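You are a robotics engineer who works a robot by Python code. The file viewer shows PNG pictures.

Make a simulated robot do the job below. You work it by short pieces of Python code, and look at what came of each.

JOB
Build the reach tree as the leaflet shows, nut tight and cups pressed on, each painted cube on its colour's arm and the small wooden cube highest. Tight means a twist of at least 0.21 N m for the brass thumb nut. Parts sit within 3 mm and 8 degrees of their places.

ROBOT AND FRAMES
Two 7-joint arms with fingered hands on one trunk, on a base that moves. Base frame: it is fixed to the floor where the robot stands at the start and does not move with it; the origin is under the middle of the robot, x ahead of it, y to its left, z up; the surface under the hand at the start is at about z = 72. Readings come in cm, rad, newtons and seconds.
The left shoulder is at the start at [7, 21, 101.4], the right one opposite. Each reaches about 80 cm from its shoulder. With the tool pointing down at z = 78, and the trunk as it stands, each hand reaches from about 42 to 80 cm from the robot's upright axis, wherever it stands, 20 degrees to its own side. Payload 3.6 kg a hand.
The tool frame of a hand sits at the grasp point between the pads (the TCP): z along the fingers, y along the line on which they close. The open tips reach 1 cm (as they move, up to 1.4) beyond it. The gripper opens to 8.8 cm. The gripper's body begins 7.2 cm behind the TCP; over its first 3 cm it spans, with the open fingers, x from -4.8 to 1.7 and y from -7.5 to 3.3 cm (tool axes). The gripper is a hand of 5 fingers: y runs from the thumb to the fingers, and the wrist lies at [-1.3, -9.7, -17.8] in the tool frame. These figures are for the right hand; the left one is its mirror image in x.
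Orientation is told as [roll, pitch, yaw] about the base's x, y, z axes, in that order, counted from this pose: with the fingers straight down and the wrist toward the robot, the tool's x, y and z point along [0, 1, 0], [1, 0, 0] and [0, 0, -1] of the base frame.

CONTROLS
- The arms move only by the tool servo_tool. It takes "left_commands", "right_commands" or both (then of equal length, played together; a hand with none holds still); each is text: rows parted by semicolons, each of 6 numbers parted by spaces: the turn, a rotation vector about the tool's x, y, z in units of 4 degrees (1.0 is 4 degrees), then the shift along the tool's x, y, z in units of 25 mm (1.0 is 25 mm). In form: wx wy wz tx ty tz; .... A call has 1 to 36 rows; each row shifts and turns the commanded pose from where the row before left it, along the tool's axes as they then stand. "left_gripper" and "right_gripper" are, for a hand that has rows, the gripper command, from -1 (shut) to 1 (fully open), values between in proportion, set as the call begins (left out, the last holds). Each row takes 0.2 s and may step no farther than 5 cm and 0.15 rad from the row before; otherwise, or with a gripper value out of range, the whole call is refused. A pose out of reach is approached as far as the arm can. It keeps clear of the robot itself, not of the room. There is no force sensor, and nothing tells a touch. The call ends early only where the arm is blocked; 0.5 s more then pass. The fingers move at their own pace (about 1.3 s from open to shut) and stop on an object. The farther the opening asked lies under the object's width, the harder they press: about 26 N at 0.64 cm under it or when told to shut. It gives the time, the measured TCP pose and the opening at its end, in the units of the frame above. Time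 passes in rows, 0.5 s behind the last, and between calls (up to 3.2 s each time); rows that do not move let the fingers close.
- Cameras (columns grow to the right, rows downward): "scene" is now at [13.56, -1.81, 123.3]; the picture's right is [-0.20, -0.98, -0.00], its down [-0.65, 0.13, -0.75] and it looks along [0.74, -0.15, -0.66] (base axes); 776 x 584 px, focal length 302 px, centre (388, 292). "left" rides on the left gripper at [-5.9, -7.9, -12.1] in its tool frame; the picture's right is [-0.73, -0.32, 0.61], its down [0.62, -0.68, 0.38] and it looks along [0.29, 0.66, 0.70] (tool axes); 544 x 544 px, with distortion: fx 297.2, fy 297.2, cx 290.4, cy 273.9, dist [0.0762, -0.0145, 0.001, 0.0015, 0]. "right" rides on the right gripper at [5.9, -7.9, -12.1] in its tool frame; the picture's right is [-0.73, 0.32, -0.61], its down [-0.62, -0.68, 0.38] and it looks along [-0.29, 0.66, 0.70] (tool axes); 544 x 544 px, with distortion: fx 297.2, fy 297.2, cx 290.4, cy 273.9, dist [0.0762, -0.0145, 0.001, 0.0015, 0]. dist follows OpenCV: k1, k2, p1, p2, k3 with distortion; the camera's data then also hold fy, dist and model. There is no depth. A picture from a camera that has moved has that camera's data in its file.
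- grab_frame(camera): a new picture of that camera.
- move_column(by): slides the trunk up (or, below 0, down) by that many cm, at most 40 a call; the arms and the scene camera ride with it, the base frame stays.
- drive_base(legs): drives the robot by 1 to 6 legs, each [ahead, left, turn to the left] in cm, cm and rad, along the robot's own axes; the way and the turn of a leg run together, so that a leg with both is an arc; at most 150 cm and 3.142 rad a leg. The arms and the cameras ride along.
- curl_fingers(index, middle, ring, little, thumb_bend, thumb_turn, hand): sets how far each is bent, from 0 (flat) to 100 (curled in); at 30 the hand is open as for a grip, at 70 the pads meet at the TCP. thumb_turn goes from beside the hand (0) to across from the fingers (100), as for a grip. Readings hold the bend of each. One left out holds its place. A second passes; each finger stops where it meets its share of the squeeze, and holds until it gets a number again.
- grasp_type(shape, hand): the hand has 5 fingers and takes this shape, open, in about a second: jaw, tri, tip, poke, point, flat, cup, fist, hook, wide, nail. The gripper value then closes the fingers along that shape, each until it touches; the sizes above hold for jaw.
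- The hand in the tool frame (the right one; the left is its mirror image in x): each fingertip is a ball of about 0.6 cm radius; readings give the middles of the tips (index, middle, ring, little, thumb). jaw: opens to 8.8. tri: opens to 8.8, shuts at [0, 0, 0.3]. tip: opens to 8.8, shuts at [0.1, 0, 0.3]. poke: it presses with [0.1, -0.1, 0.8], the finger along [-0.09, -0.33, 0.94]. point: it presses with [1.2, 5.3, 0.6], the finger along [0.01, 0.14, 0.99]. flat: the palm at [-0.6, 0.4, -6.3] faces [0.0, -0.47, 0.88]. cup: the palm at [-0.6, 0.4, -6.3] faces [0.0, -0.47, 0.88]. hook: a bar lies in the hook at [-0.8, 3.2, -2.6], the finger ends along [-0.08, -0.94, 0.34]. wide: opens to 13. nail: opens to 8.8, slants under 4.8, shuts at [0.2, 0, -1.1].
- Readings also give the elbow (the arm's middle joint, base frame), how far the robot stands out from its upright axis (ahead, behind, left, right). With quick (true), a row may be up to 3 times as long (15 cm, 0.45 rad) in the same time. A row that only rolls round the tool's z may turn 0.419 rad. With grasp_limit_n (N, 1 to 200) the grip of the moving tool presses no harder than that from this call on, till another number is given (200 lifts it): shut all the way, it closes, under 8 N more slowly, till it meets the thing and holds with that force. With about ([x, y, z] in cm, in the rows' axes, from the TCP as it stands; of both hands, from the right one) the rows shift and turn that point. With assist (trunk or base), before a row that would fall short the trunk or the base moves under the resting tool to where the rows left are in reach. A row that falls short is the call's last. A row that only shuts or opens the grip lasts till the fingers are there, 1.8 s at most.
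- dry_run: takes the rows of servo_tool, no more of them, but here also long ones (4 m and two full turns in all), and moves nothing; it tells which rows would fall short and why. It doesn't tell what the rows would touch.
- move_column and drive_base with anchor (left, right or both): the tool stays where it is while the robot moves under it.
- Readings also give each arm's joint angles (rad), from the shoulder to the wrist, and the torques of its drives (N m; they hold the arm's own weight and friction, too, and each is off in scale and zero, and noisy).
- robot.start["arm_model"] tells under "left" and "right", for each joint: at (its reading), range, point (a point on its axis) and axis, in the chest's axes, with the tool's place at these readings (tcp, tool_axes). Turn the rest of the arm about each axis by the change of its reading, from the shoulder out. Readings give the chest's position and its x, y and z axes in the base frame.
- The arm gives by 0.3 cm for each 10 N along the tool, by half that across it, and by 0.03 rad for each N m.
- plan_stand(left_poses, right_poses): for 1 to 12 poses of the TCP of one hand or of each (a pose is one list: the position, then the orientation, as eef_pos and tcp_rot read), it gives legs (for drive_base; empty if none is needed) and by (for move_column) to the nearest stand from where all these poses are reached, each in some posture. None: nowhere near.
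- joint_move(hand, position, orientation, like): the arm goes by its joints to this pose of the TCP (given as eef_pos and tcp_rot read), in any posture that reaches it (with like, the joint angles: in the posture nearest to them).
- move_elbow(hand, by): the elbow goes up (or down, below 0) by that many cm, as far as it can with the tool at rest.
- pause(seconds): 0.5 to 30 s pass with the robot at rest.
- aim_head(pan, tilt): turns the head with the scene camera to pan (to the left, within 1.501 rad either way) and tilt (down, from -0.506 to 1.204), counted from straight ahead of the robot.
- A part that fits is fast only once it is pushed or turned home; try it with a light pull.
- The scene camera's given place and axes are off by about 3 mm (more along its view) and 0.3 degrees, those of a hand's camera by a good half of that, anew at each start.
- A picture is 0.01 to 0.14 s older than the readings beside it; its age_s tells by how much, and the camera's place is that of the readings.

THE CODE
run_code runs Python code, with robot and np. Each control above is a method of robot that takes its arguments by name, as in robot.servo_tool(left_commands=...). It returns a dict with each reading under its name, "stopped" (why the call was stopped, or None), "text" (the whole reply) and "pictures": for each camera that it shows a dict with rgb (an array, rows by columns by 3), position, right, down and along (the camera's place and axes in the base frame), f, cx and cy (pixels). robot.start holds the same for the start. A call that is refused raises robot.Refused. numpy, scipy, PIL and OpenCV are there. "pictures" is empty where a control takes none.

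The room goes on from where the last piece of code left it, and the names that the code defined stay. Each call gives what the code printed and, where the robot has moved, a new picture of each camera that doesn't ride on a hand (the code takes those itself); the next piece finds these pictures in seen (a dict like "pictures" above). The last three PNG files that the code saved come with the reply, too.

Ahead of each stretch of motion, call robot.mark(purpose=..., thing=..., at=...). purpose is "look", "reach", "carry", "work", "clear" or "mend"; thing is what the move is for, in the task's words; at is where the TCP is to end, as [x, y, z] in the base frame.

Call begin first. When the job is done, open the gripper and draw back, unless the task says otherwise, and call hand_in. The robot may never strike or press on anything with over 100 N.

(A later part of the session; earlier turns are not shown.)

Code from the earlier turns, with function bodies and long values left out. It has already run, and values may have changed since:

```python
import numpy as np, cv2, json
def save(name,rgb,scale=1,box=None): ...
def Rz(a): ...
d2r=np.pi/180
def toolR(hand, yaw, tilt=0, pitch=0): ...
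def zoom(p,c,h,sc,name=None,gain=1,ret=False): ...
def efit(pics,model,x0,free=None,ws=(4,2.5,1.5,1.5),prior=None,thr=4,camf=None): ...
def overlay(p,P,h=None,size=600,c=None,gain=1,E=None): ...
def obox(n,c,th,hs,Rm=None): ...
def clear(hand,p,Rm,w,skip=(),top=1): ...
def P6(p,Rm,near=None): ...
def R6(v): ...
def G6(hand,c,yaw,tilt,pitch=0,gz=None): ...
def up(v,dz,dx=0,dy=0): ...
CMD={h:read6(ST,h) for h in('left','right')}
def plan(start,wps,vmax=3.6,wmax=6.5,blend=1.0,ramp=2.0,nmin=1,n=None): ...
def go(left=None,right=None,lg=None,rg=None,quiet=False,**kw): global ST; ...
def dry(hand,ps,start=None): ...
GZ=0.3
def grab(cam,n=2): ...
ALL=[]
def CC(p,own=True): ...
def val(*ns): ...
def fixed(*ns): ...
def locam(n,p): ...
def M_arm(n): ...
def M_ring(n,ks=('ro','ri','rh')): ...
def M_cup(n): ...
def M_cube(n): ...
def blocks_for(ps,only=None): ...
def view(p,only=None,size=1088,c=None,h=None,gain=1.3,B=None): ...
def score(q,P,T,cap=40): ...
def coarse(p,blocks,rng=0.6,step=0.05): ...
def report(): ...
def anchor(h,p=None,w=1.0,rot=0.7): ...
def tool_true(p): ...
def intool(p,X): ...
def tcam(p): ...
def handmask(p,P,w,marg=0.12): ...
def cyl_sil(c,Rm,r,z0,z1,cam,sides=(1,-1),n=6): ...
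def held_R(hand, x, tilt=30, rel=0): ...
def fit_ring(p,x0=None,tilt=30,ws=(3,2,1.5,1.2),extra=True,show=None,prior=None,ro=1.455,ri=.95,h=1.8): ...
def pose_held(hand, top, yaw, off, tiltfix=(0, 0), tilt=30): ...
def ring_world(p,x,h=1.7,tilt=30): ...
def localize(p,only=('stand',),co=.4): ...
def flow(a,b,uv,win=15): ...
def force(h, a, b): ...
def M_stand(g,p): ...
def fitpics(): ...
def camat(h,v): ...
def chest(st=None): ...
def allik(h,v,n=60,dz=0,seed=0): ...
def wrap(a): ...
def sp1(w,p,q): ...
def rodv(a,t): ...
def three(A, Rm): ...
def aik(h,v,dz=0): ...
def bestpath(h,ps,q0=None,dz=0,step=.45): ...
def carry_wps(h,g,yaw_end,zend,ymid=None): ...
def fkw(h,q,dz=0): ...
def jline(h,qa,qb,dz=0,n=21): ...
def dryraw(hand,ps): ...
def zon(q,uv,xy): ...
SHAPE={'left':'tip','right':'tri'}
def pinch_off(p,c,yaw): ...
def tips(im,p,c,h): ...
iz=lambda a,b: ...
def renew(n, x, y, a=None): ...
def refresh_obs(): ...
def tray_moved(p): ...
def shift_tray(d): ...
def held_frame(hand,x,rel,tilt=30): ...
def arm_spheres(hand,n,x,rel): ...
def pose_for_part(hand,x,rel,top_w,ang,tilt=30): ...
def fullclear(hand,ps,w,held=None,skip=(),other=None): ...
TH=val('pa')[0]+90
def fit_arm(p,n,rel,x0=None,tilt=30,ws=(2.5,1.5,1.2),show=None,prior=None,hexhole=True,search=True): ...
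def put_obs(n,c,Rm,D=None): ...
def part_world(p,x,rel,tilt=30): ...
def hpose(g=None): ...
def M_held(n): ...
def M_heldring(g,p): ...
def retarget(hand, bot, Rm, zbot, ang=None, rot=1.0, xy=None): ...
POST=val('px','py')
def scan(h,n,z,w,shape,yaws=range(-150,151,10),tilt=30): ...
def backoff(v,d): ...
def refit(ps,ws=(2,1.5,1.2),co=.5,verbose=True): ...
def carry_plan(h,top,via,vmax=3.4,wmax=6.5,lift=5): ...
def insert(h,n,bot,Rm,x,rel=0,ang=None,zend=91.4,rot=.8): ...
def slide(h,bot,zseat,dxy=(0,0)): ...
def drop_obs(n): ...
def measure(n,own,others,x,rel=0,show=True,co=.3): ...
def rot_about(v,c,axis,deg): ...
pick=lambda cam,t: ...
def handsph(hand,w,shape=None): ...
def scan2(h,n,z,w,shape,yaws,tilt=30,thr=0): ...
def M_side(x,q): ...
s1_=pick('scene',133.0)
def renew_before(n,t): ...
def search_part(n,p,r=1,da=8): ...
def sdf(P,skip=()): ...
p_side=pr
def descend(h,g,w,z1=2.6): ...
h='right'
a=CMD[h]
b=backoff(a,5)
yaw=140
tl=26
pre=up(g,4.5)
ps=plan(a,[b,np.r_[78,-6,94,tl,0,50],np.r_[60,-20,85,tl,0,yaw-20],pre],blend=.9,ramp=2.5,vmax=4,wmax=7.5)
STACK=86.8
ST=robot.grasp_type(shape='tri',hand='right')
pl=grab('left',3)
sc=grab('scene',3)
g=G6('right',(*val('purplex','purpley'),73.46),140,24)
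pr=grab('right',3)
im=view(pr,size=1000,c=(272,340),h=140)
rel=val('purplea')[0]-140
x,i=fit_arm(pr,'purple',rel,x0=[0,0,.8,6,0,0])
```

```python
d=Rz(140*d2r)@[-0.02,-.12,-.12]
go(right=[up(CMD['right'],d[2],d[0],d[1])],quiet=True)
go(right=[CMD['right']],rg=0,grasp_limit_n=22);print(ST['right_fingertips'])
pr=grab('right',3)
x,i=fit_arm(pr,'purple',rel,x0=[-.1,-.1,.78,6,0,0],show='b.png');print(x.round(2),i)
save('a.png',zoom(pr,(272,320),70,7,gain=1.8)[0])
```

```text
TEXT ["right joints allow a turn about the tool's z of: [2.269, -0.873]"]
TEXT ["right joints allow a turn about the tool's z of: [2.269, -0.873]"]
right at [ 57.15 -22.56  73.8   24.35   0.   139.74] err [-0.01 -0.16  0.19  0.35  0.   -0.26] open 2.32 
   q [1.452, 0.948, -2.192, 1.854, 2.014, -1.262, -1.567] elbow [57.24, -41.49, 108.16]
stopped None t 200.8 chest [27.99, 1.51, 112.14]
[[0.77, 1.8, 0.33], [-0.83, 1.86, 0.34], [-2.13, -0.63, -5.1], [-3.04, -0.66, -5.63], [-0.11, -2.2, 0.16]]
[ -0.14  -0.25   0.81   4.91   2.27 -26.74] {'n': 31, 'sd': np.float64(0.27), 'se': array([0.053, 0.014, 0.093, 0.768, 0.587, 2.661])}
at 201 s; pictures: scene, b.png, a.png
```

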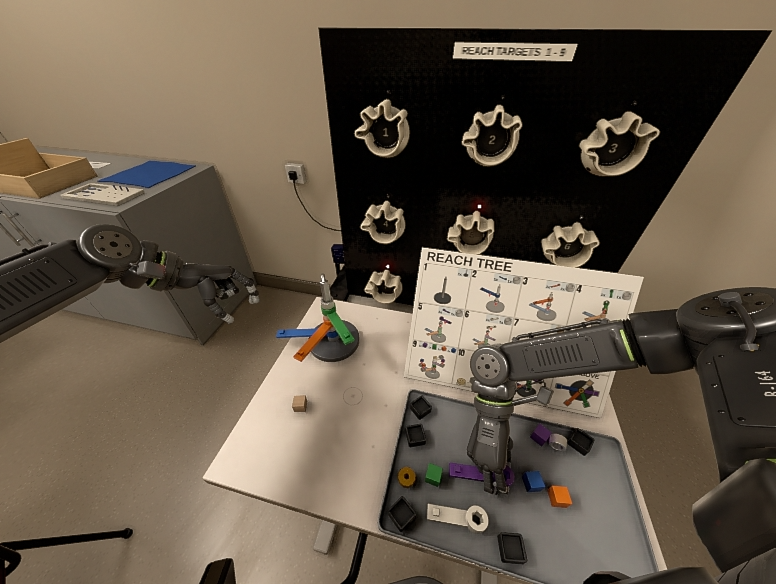

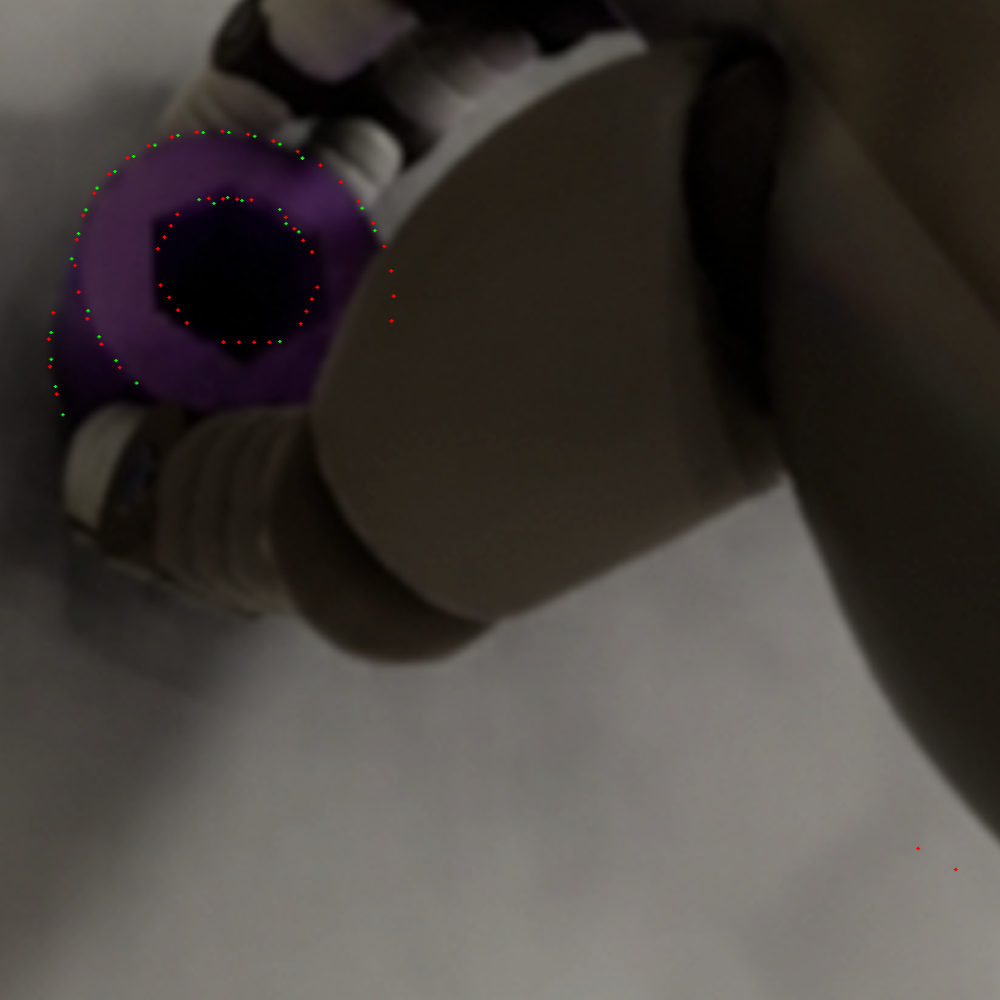

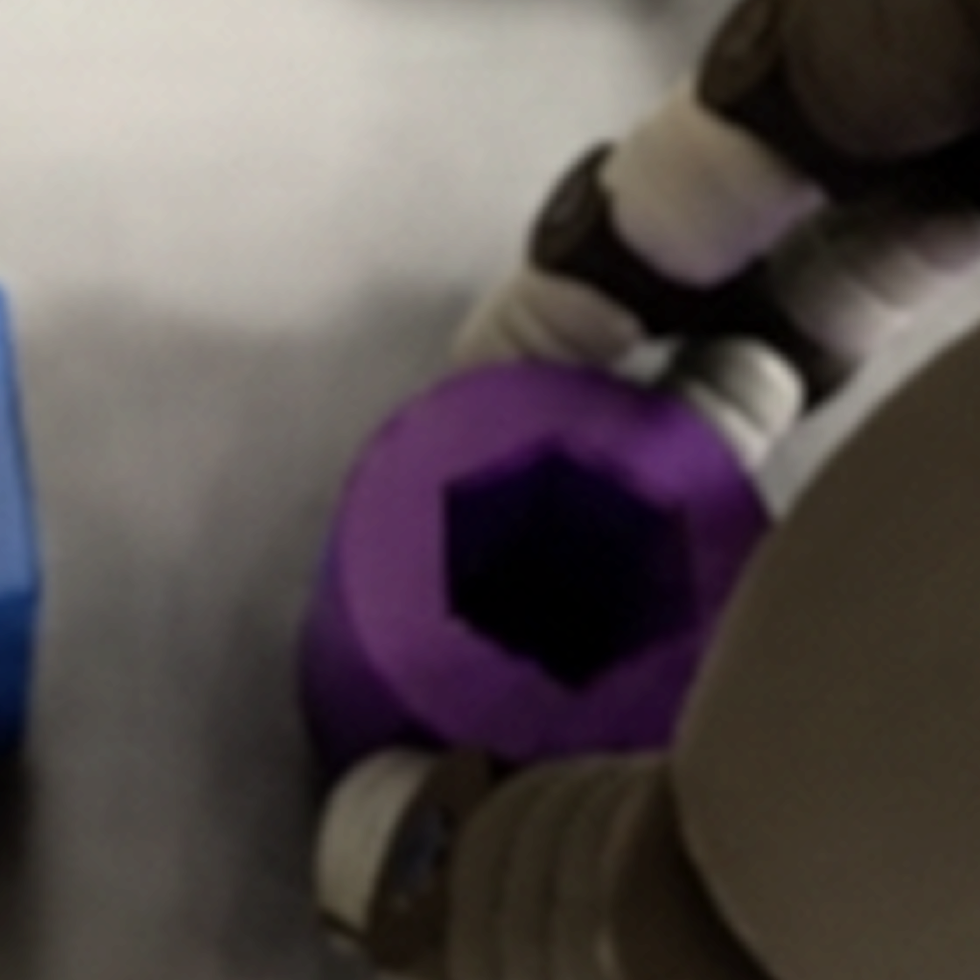

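```python
drop_obs('purple');h='right'
x=np.array([-.14,-.24,.8,10,0,0.]);ANG=TH+180-360
top=pose_for_part(h,x,rel,np.r_[POST,95.25+1.94],ANG);print(top)
a=CMD[h]
ps=plan(a,[up(a,5),np.r_[62,-15,88,24,0,80],np.r_[78,-2,97,22,0,10],up(top,1.8,-2,-1),top],vmax=3.4,wmax=6.5,blend=.8,ramp=2.5)
fc=fullclear(h,ps[1:],2.5,held=arm_spheres(h,'purple',x,rel));t=dry(h,ps+[up(top,-4),up(top,-8.5)]);print(len(ps),fc,t);assert 'every' in t and fc[0][0]>.15 and len(ps)<=36
robot.mark(purpose='carry',thing='purple arm',at=list(up(top,-8.5)[:3]))
go(right=ps);print(ST['right_fingertips'])
pr=grab('right',3);pl=grab('left',3);sc=grab('scene',3)
x,i=fit_arm(pr,'purple',rel,x0=x,show='b.png');print(x.round(2),i)
save('c.png',np.hstack([pl['rgb'],pr['rgb']]),1.3)
```

```text
[ 93.26923455   7.22586748  96.64238602  20.           0.         -30.44494376]
32 [(1.06, 'k_green', 'held', 0), (1.39, 'stub', 'held', 30), (1.74, 'table', 'held', 0), (2.0, 'k_blue', 'held', 0), (3.04, 'post', 'held', 30)] every row is in reach
TEXT ["right joints allow a turn about the tool's z of: [0.698, -1.047]"]
right at [ 93.43   7.19  96.87  19.82  -0.06 -30.25] err [ 0.16 -0.04  0.23 -0.18 -0.06  0.19] open 2.3 
   q [1.834, 0.15, -1.943, 1.3, 1.169, -1.168, 2.019] elbow [65.97, -18.48, 119.3]
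stopped None t 208.4 chest [28.2, 1.61, 112.14]
[[0.7, 1.7, 0.3], [-0.64, 1.9, 0.29], [-2.12, -0.4, -5.52], [-3.05, -0.39, -5.99], [0.01, -1.97, 0.21]]
[-0.03 -0.38  0.5  12.2  -1.15 -0.8 ] {'n': 39, 'sd': np.float64(0.23), 'se': array([0.025, 0.007, 0.042, 0.647, 0.498, 1.491])}
at 208 s; pictures: scene, b.png, c.png
```

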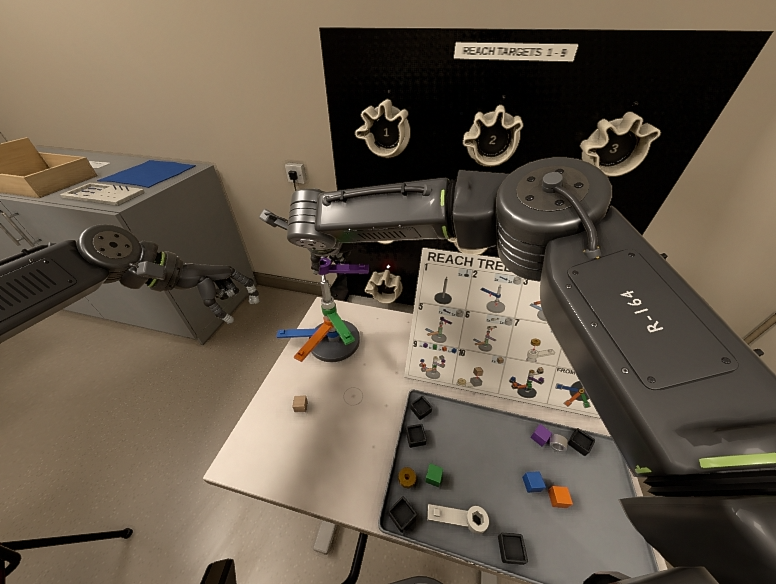

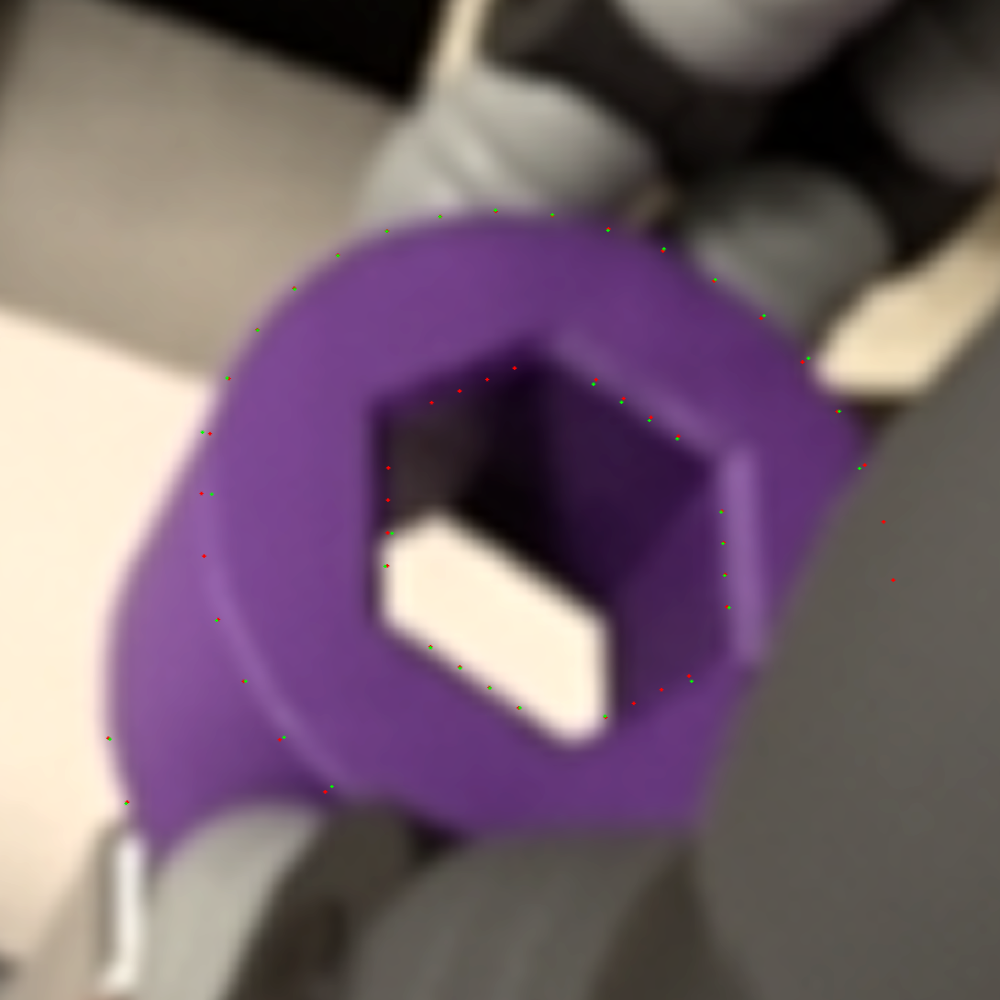

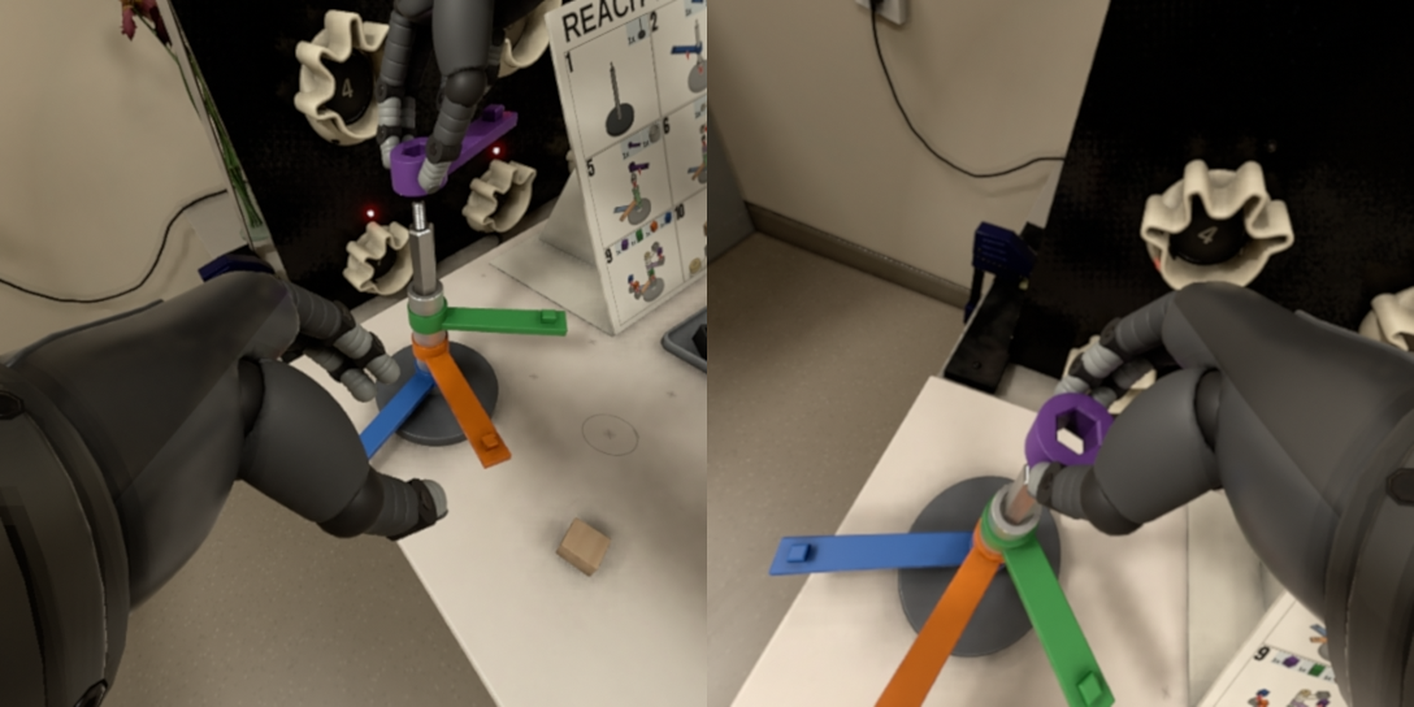

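```python
x[2]=.65;x[0]=-.12
bot,Rm=measure('purple',pr,[pl,sc],x,rel)
save('b.png',view(pl,size=900,c=(350,130),h=70))
```

```text
one cam [-0.   -0.24] 97.15 | joint top [-0.05 -0.24] bot [-0.013 -0.24 ] zbot 95.29 tilt [ 0.1 -1. ] dir -98.1 vs flats -1.0 se [0.03 0.02 0.03 0.18 0.6  0.27] in hand [-0.16 -0.41  0.71 10.73 -0.55 -1.25]
at 208 s; pictures: a.png, b.png
```

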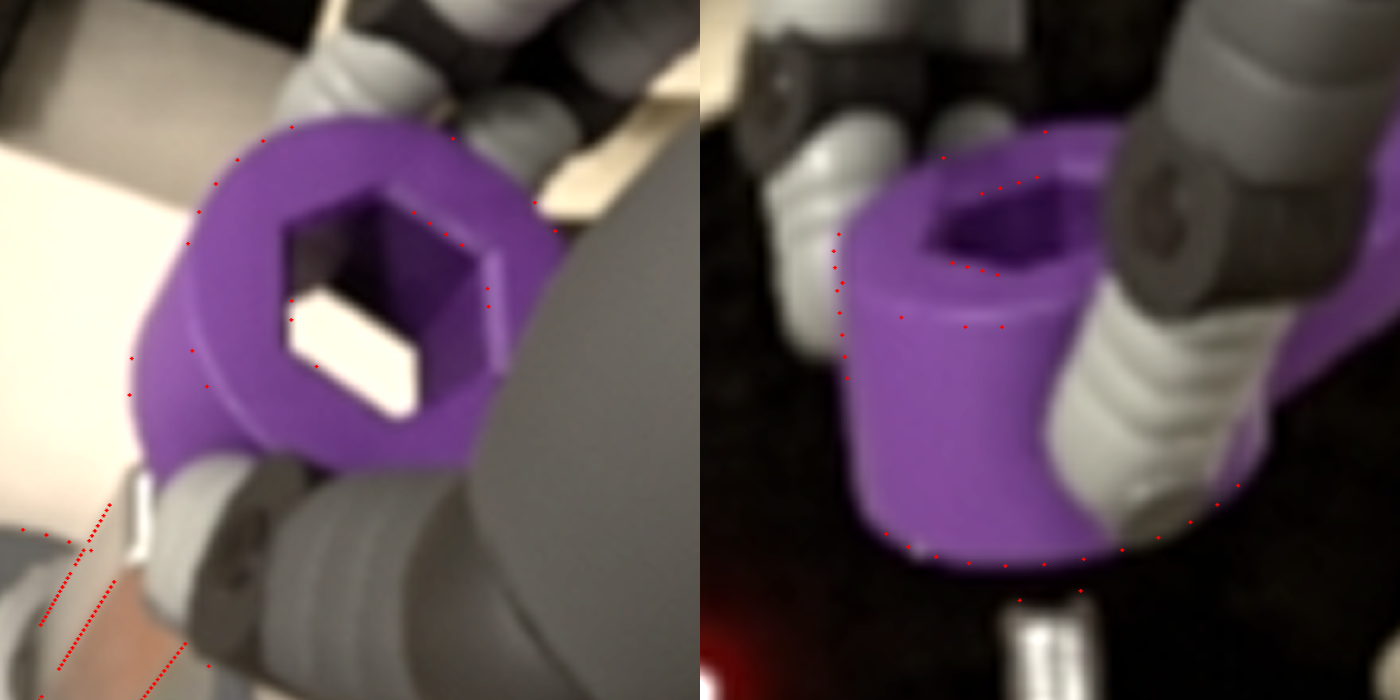

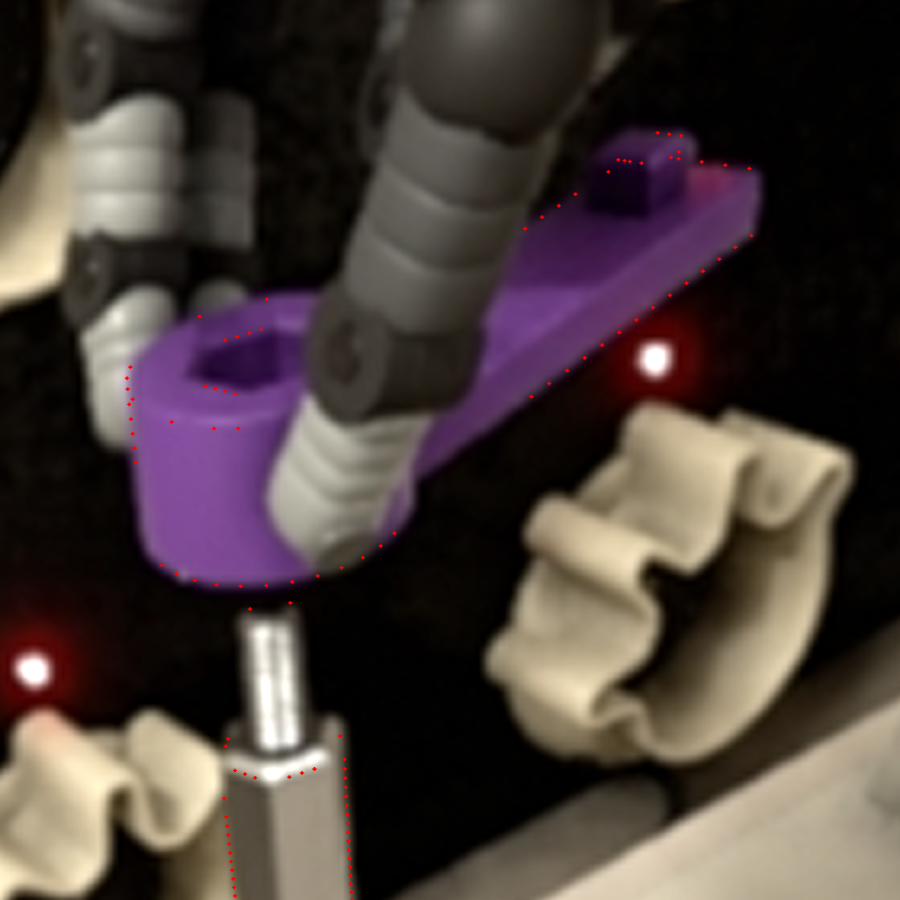

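```python
x=measure.x.copy()
t=retarget('right',bot,Rm,86.7,ANG,.8);print(t.round(2),[ (round(float((min(sdf(t[:3]+o[None,:3]@R6(t).T)[k][0] for k in('post','stub'))-o[3])),2),l) for o,l in zip(*handsph('right',2.55)) if l in('palm','curled') and (min(sdf(t[:3]+o[None,:3]@R6(t).T)[k][0] for k in('post','stub'))-o[3])<.9])
bot,Rm,F,pr,pl=insert('right','purple',bot,Rm,x,rel,ANG)
```

```text
[ 93.3    7.47  88.05  19.56   0.66 -29.43] [(0.65, 'palm'), (0.86, 'palm')]
TEXT ["right joints allow a turn about the tool's z of: [0.698, -1.047]"]
right at [ 93.41   7.39  92.9   19.48   0.46 -29.74] err [ 0.11 -0.08  0.15 -0.08 -0.2  -0.31] open 2.24 
   q [1.754, 0.136, -1.958, 1.279, 1.108, -1.133, 2.047] elbow [66.45, -18.17, 116.95]
stopped None t 210.8 chest [28.25, 1.54, 112.43]
force [ 1.1 -0.3  1.3]
one cam [-0.04 -0.05] 93.24 | joint top [-0.04 -0.04] bot [ 0.023 -0.146] zbot 91.42 tilt [-3.1 -1.7] dir -101.2 vs flats -4.1 se [0.04 0.04 0.06 0.37 1.21 0.33] in hand [-0.17 -0.45  0.81  8.8  -3.1  -5.22]
at 211 s; pictures: scene, a.png
```

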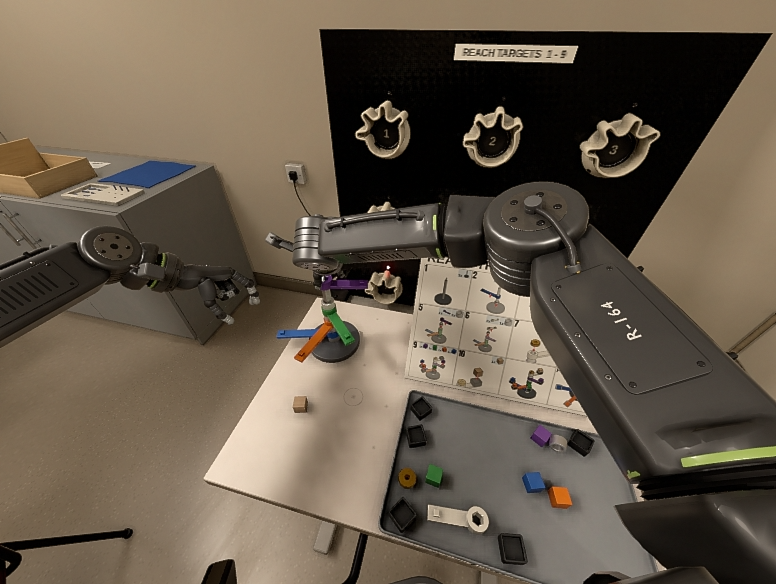

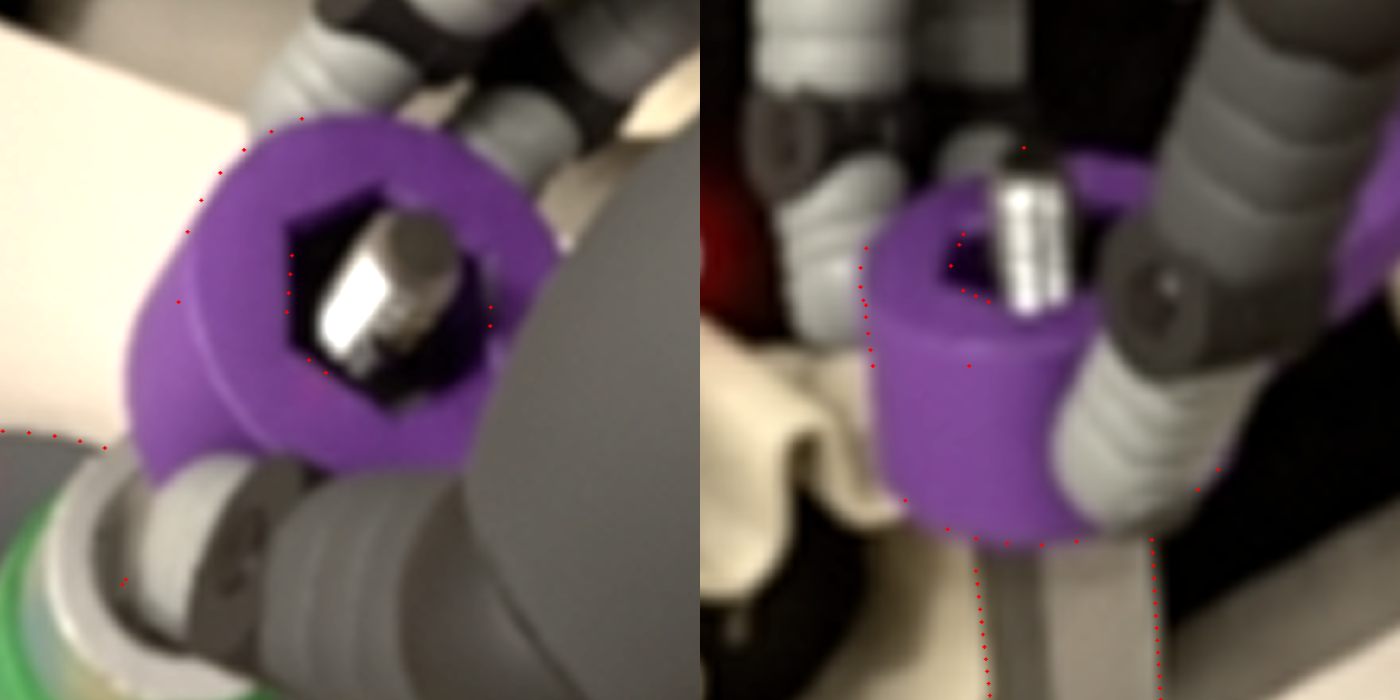

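```python
ref=ST;a=CMD['right'];ax=R6(a)[:,1];c=a[:3]+R6(a)@[0,0,GZ]
w1=up(a,90.1-bot[2]);end=up(rot_about(a,c,ax,1.5),86.8-.05-bot[2])
go(right=plan(a,[w1,end],vmax=1.0,ramp=2.5,blend=.5));print('F',force('right',ref,ST))
pr=grab('right',3);pl=grab('left',3);sc=grab('scene',3)
bot,Rm=measure('purple',pr,[pl,sc],x,rel)
save('b.png',np.hstack([pl['rgb'],pr['rgb']]),1.3)
```

```text
TEXT ["right joints allow a turn about the tool's z of: [0.873, -2.269]"]
right at [ 93.43   7.61  88.41  20.97   0.57 -29.62] err [ 0.14  0.15  0.34 -0.09 -0.09 -0.19] open 2.13 
   q [1.662, 0.131, -1.979, 1.26, 1.007, -1.075, 2.115] elbow [66.9, -18.66, 113.96]
stopped None t 212.9 chest [28.17, 1.55, 112.48]
F [-0.8  0.8  2.8]
one cam [0.03 0.01] 88.71 | joint top [-0.04  0.05] bot [-0.047  0.017] zbot 86.94 tilt [-0.9  0.1] dir -97.5 vs flats -0.4 se [0.04 0.03 0.05 0.42 1.72 0.41] in hand [-0.24 -0.44  0.86  8.33 -0.76 -1.2 ]
at 213 s; pictures: scene, a.png, b.png
```

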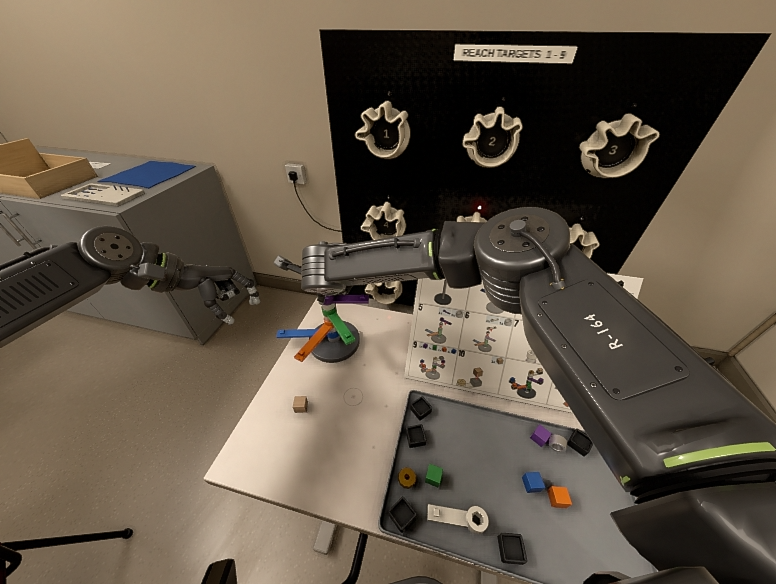

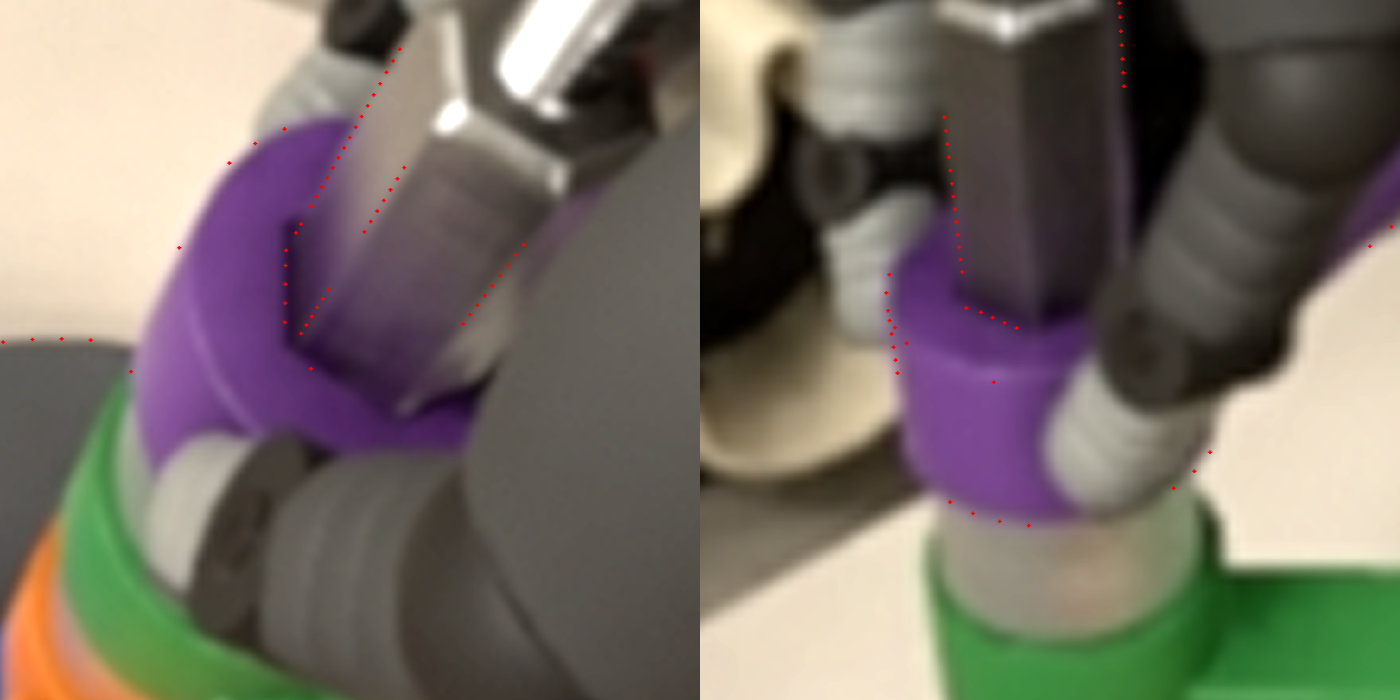

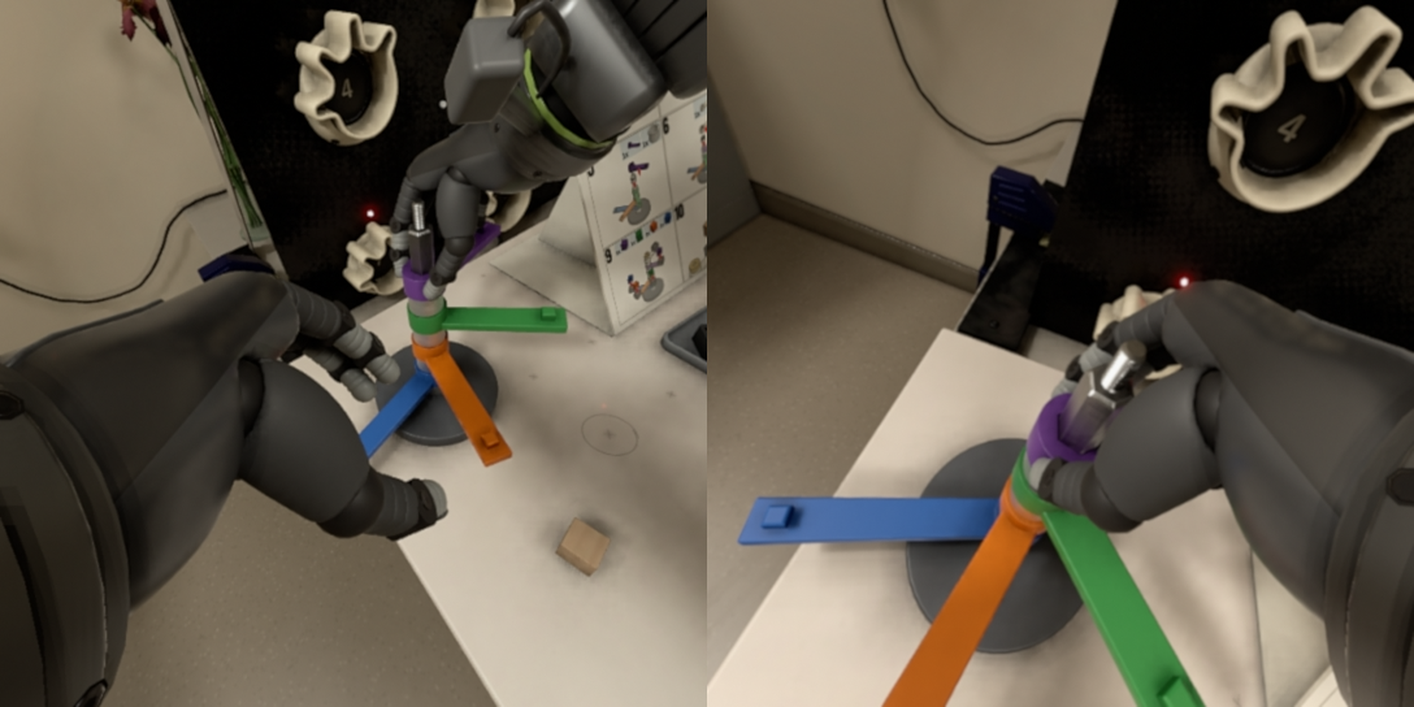

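```python
put_obs('purple',np.r_[POST,86.9],Rz(ANG*d2r))
s3_=pick('scene',173.0) if [p for p in ALL if p['cam']=='scene' and p.get('st') and abs(p['st']['clock']-173)<.1] else None
qs=[CC(p_side),CC(s1_)]
xs,i=efit(qs,lambda x,p:M_side(x,p),[61.24,-35.33,-34],ws=(2,1.5,1.2));print(xs,i)
save('a.png',overlay(qs[0],M_side(xs,qs[0])[0],size=800,h=35,gain=1.3))
h='right';SHAPE[h]='tip';a=CMD[h];b=backoff(a,5)
def pull_poses(xs,tl=15,w=4.4):
    yaw=xs[2];u=np.array([np.cos(yaw*d2r),np.sin(yaw*d2r),0]);piv=np.array([xs[0],xs[1],72.3])-u*.9;Rm=toolR('right',yaw,tl);tip=np.array([0.03,w/2+.6,.3])
    def at(s,z):return P6(piv+u*s+[0,0,z]-Rm@tip,Rm,yaw)
    start=at(1.8+.62+.45,2.6);arc=[at(*(np.array([[np.cos(t),-np.sin(t)],[np.sin(t),np.cos(t)]])@[2.42,2.6])) for t in np.radians([0,8,16,24,32,40,46])]
    return start,arc,piv,u
start,arc,piv,u=pull_poses(xs);pre=up(start,3.2)
ps=plan(a,[b,np.r_[79,-6,95,20,0,-10],np.r_[63,-28,85,17,0,-20],pre],blend=.9,ramp=2.5)
g=G6(h,np.r_[(piv-u*1.45)[:2],73.3],xs[2],20)
top=pose_held(h,np.r_[POST,95.1+1.74],15,[-.1,-.12,.72],tilt=20)
back=plan(g,[up(g,5),np.r_[63,-26,84,20,0,-10],np.r_[79,-6,95,20,0,10],up(top,2,-2,-1),top,up(top,-6.3)],vmax=6,wmax=8,blend=.8,ramp=.1)
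print(len(ps),len(back),fullclear(h,ps,4.4,skip=('purple_hub',))[:3]);print(fullclear(h,[up(start,1.5),start]+arc,4.4));print(fullclear(h,[up(g,1),g],3.9,skip=('s5side',)))
allp=ps[::2]+[pre,start]+arc[2::2]+[g]+back;print(len(allp));print(dryraw(h,allp))
o,c=bestpath(h,ps+[start]+arc+[g]+back,np.array(ST['right_joint angles']));print(c,None if o is None else (o[len(ps)].round(2),o[:,-1].min().round(2),np.abs(np.diff(o[:,:7],axis=0)).max().round(2)))
```

```text
[ 61.25110477 -35.25032198 -36.51790323] {'n': 163, 'sd': np.float64(0.46), 'se': array([0.015, 0.012, 0.89 ])}
20 14 [(0.28, 'post', 'curled', 0), (1.06, 'purple_bar', 'index', 0), (1.08, 'stub', 'curled', 0)]
[(-0.45, 's5side', 'nail', 4), (0.92, 'k_purple', 'index', 4), (1.25, 'k_orange', 'thumb', 8), (1.38, 'c5', 'index', 2), (1.9, 'table', 'nail', 1)]
[(0.33, 'table', 'nail', 1), (0.81, 'k_purple', 'index', 0), (1.04, 'c5', 'index', 1), (1.57, 'k_orange', 'thumb', 1), (2.81, 'rim0', 'index', 1)]
30
right hand would fall short: row 7, 8, 9, 10, 11, 20, 21, 22 (row 7: joint 4 at its end (1 is at the shoulder); short by 3.0 cm and 0.017 rad; another posture of the arm reaches the last pose; with assist the robot looks for a place from which the rows are in reach)
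no pose at 11 None
at 213 s; pictures: scene, a.png
```

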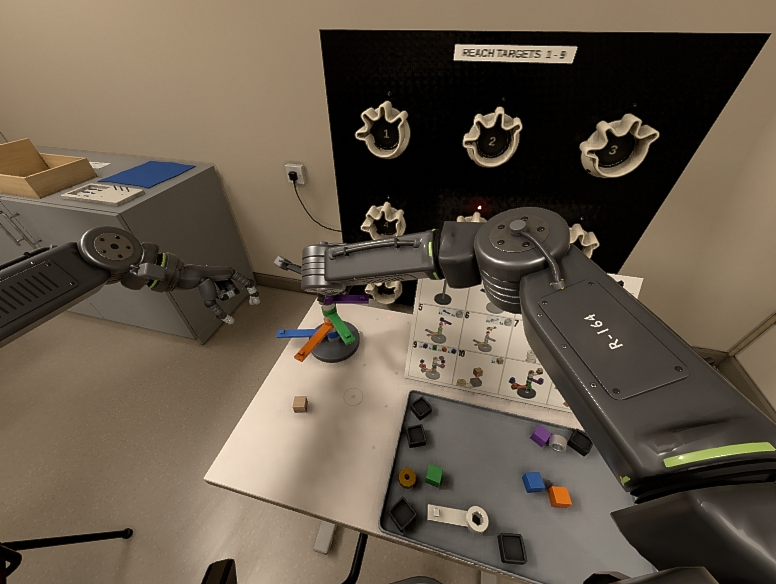

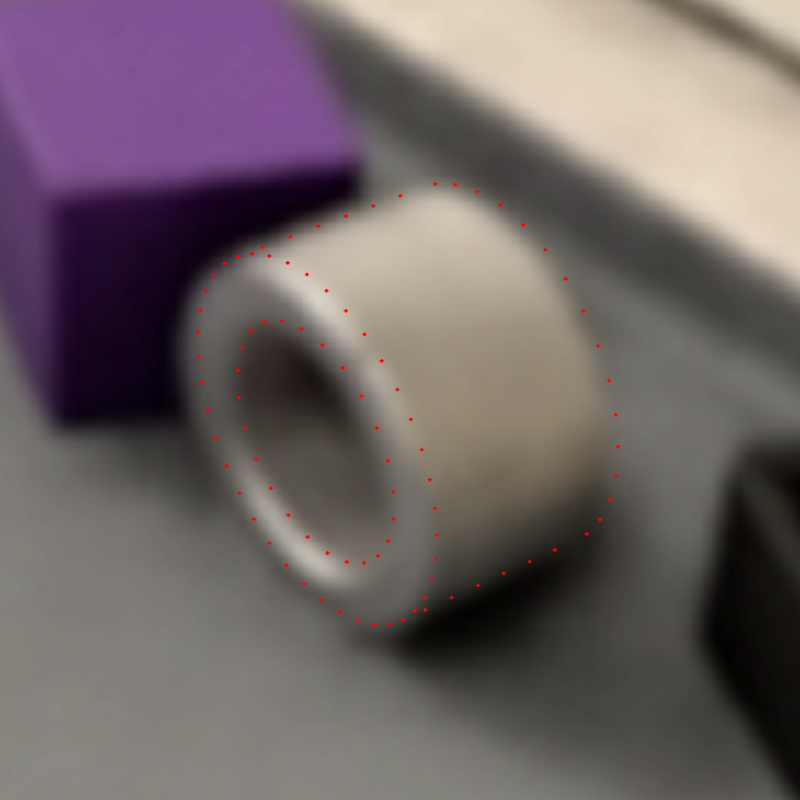

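```python
def pull_poses(xs,yaw,tl=27,w=4.4):
    u=np.array([np.cos(xs[2]*d2r),np.sin(xs[2]*d2r),0]);piv=np.array([xs[0],xs[1],72.3])-u*.9;Rm=toolR('right',yaw,tl);tip=np.array([0.03,w/2+.6,.3])
    def at(s,z):return P6(piv+u*s+[0,0,z]-Rm@tip,Rm,yaw)
    start=at(1.8+.62+.45,2.55);arc=[at(*(np.array([[np.cos(t),-np.sin(t)],[np.sin(t),np.cos(t)]])@[2.42,2.55])) for t in np.radians([0,8,16,24,32,40,46])]
    return start,arc,piv,u
obox('s5side',(xs[0],xs[1],73.75),xs[2],[.9,1.45,1.45])
for yaw in(-15,-5):
    start,arc,piv,u=pull_poses(xs,yaw);pre=up(start,3.2)
    ps=plan(a,[b,np.r_[79,-6,95,24,0,-5],np.r_[64,-28,84,27,0,5],pre],blend=.9,ramp=2.5)
    g=G6(h,np.r_[(piv-u*1.45)[:2],73.3],yaw,22)
    top=pose_held(h,np.r_[POST,95.1+1.74],15,[-.1,-.12,.72],tilt=22)
    back=plan(g,[up(g,4),np.r_[64,-27,82,22,0,5],np.r_[79,-6,95,22,0,10],up(top,2,-2,-1),top,up(top,-6.3)],vmax=6,wmax=8,blend=.8,ramp=.1)
    print(yaw,len(ps),len(back),fullclear(h,ps,4.4,skip=('purple_hub',))[:3]);print(fullclear(h,[up(start,1.5),start],4.4));print(fullclear(h,arc,4.4,skip=('s5side',)));print(fullclear(h,[up(g,1),g],3.9,skip=('s5side',)))
    allp=ps[::2]+[pre,start]+arc[2::2]+[g]+back;print(len(allp));print(dryraw(h,allp))
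    o,c=bestpath(h,ps+[start]+arc+[g]+back,np.array(ST['right_joint angles']));print(c,None if o is None else (o[len(ps)].round(2),o[:,-1].min().round(2),np.abs(np.diff(o[:,:7],axis=0)).max().round(2)))
```

```text
-15 20 13 [(0.29, 'post', 'curled', 0), (1.06, 'purple_bar', 'index', 0), (1.08, 'stub', 'curled', 0)]
[(0.46, 's5side', 'index', 1), (1.33, 'k_purple', 'index', 1), (1.45, 'c5', 'index', 1), (1.9, 'table', 'nail', 1), (2.09, 'rim0', 'index', 1)]
[(0.88, 'k_purple', 'index', 2), (1.02, 'k_orange', 'thumb', 6), (1.38, 'c5', 'index', 0), (1.9, 'table', 'nail', 0), (2.44, 'rim0', 'index', 0)]
[(-0.2, 'k_purple', 'index', 1), (0.33, 'table', 'nail', 1), (0.97, 'c5', 'curled', 1), (1.72, 'k_orange', 'thumb', 1), (2.64, 'rim0', 'index', 1)]
29
every row is in reach
20.31 (array([ -0.78,   0.45,   0.66,   2.12,   1.15,  -0.91,   0.1 ,  20.04, -34.93,  91.84,   0.37]), np.float64(0.08), np.float64(0.37))
-5 20 12 [(0.28, 'post', 'curled', 0), (1.06, 'purple_bar', 'index', 0), (1.08, 'stub', 'curled', 0)]
[(0.46, 's5side', 'index', 1), (1.33, 'k_purple', 'index', 1), (1.45, 'c5', 'index', 1), (1.9, 'table', 'nail', 1), (2.09, 'rim0', 'index', 1)]
[(0.87, 'k_purple', 'index', 2), (1.39, 'c5', 'index', 0), (1.66, 'k_orange', 'thumb', 6), (1.9, 'table', 'nail', 0), (2.44, 'rim0', 'index', 0)]
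[(-0.66, 'k_purple', 'index', 1), (0.33, 'table', 'nail', 1), (0.91, 'c5', 'curled', 1), (2.12, 'k_orange', 'thumb', 1), (2.7, 'rim0', 'index', 1)]
28
every row is in reach
20.57 (array([ -0.74,   0.5 ,   0.68,   2.03,   1.32,  -1.01,  -0.13,  21.58, -36.22,  91.74,   0.4 ]), np.float64(0.08), np.float64(0.37))
at 213 s; pictures: scene
```

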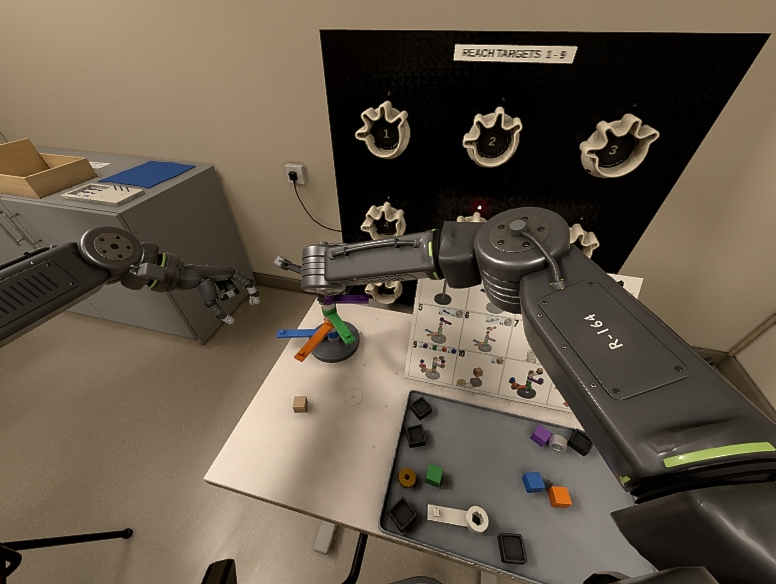

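```python
SHAPE[h]='tri';yaw=-10
start,arc,piv,u=pull_poses(xs,yaw);pre=up(start,3.0)
ps=plan(a,[b,np.r_[79,-6,95,24,0,-5],np.r_[64,-28,84,27,0,5],pre],blend=.9,ramp=2.5)
t=dry(h,ps+[start]+arc);print(t);assert 'every' in t
print(fullclear(h,ps,4.4,skip=('purple_hub',)))
robot.mark(purpose='clear',thing='purple arm',at=list(b[:3]))
go(right=[CMD['right']],rg=4.4,quiet=True)
STACK=88.9
robot.mark(purpose='mend',thing='dropped spacer: tip it back onto its face',at=list(start[:3]))
go(right=ps)
ST=robot.grasp_type(shape='tip',hand='right');SHAPE['right']='tip'
pr=grab('right',3);pl=grab('left',3);sc=grab('scene',3)
refit([pr,sc,pl])
qs=[CC(pr),CC(p_side),CC(s1_)]
xs,i=efit(qs,lambda x,p:M_side(x,p),xs,ws=(2,1.5,1.2));print(xs,i)
x1,i=efit(qs[:1],lambda x,p:M_side(x,p),xs,ws=(2,1.5,1.2));print(x1,i)
save('a.png',overlay(qs[0],M_side(xs,qs[0])[0],size=900,h=70,gain=1.3))
save('b.png',np.hstack([pl['rgb'],pr['rgb']]),1.3)
```

```text
every row is in reach
[(0.74, 'purple_bar', 'index', 0), (0.99, 'post', 'index', 1), (1.29, 'stub', 'palm', 0), (1.29, 't_s4', 'nail', 0), (1.86, 's5side', 'nail', 19)]
TEXT ["right joints allow a turn about the tool's z of: [0.873, -2.269]"]
TEXT ["right joints allow a turn about the tool's z of: [0.0, 0.0]"]
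right at [ 60.03 -36.32  78.16  27.16   0.   -10.08] err [-0.02 -0.22  0.06  0.16  0.   -0.08] open 4.41 
   q [1.571, 2.082, -2.272, 2.166, 1.395, -0.236, 0.384] elbow [24.91, -47.51, 110.26]
stopped None t 219.4 chest [27.92, 1.45, 111.94]
BA n 808 sd 0.249
right own [ 0.06  0.   -0.02  0.02 -0.03  0.06] tool [ 60.06 -36.31  78.27  27.03  -0.02 -10.12] cmd [ 60.05 -36.1   78.1   27.     0.   -10.  ]
left own [-0.    0.01 -0.01  0.05  0.05  0.11] tool [ 84.88  21.88  94.09 -29.8   -0.02 -34.66] cmd [ 85.  22.  94. -30.   0. -35.]
[ 61.15862269 -35.24692166 -35.76817616] {'n': 230, 'sd': np.float64(0.52), 'se': array([0.012, 0.01 , 0.67 ])}
[ 61.12266395 -35.21511543 -35.31306652] {'n': 59, 'sd': np.float64(0.4), 'se': array([0.011, 0.008, 0.518])}
at 220 s; pictures: scene, a.png, b.png
```

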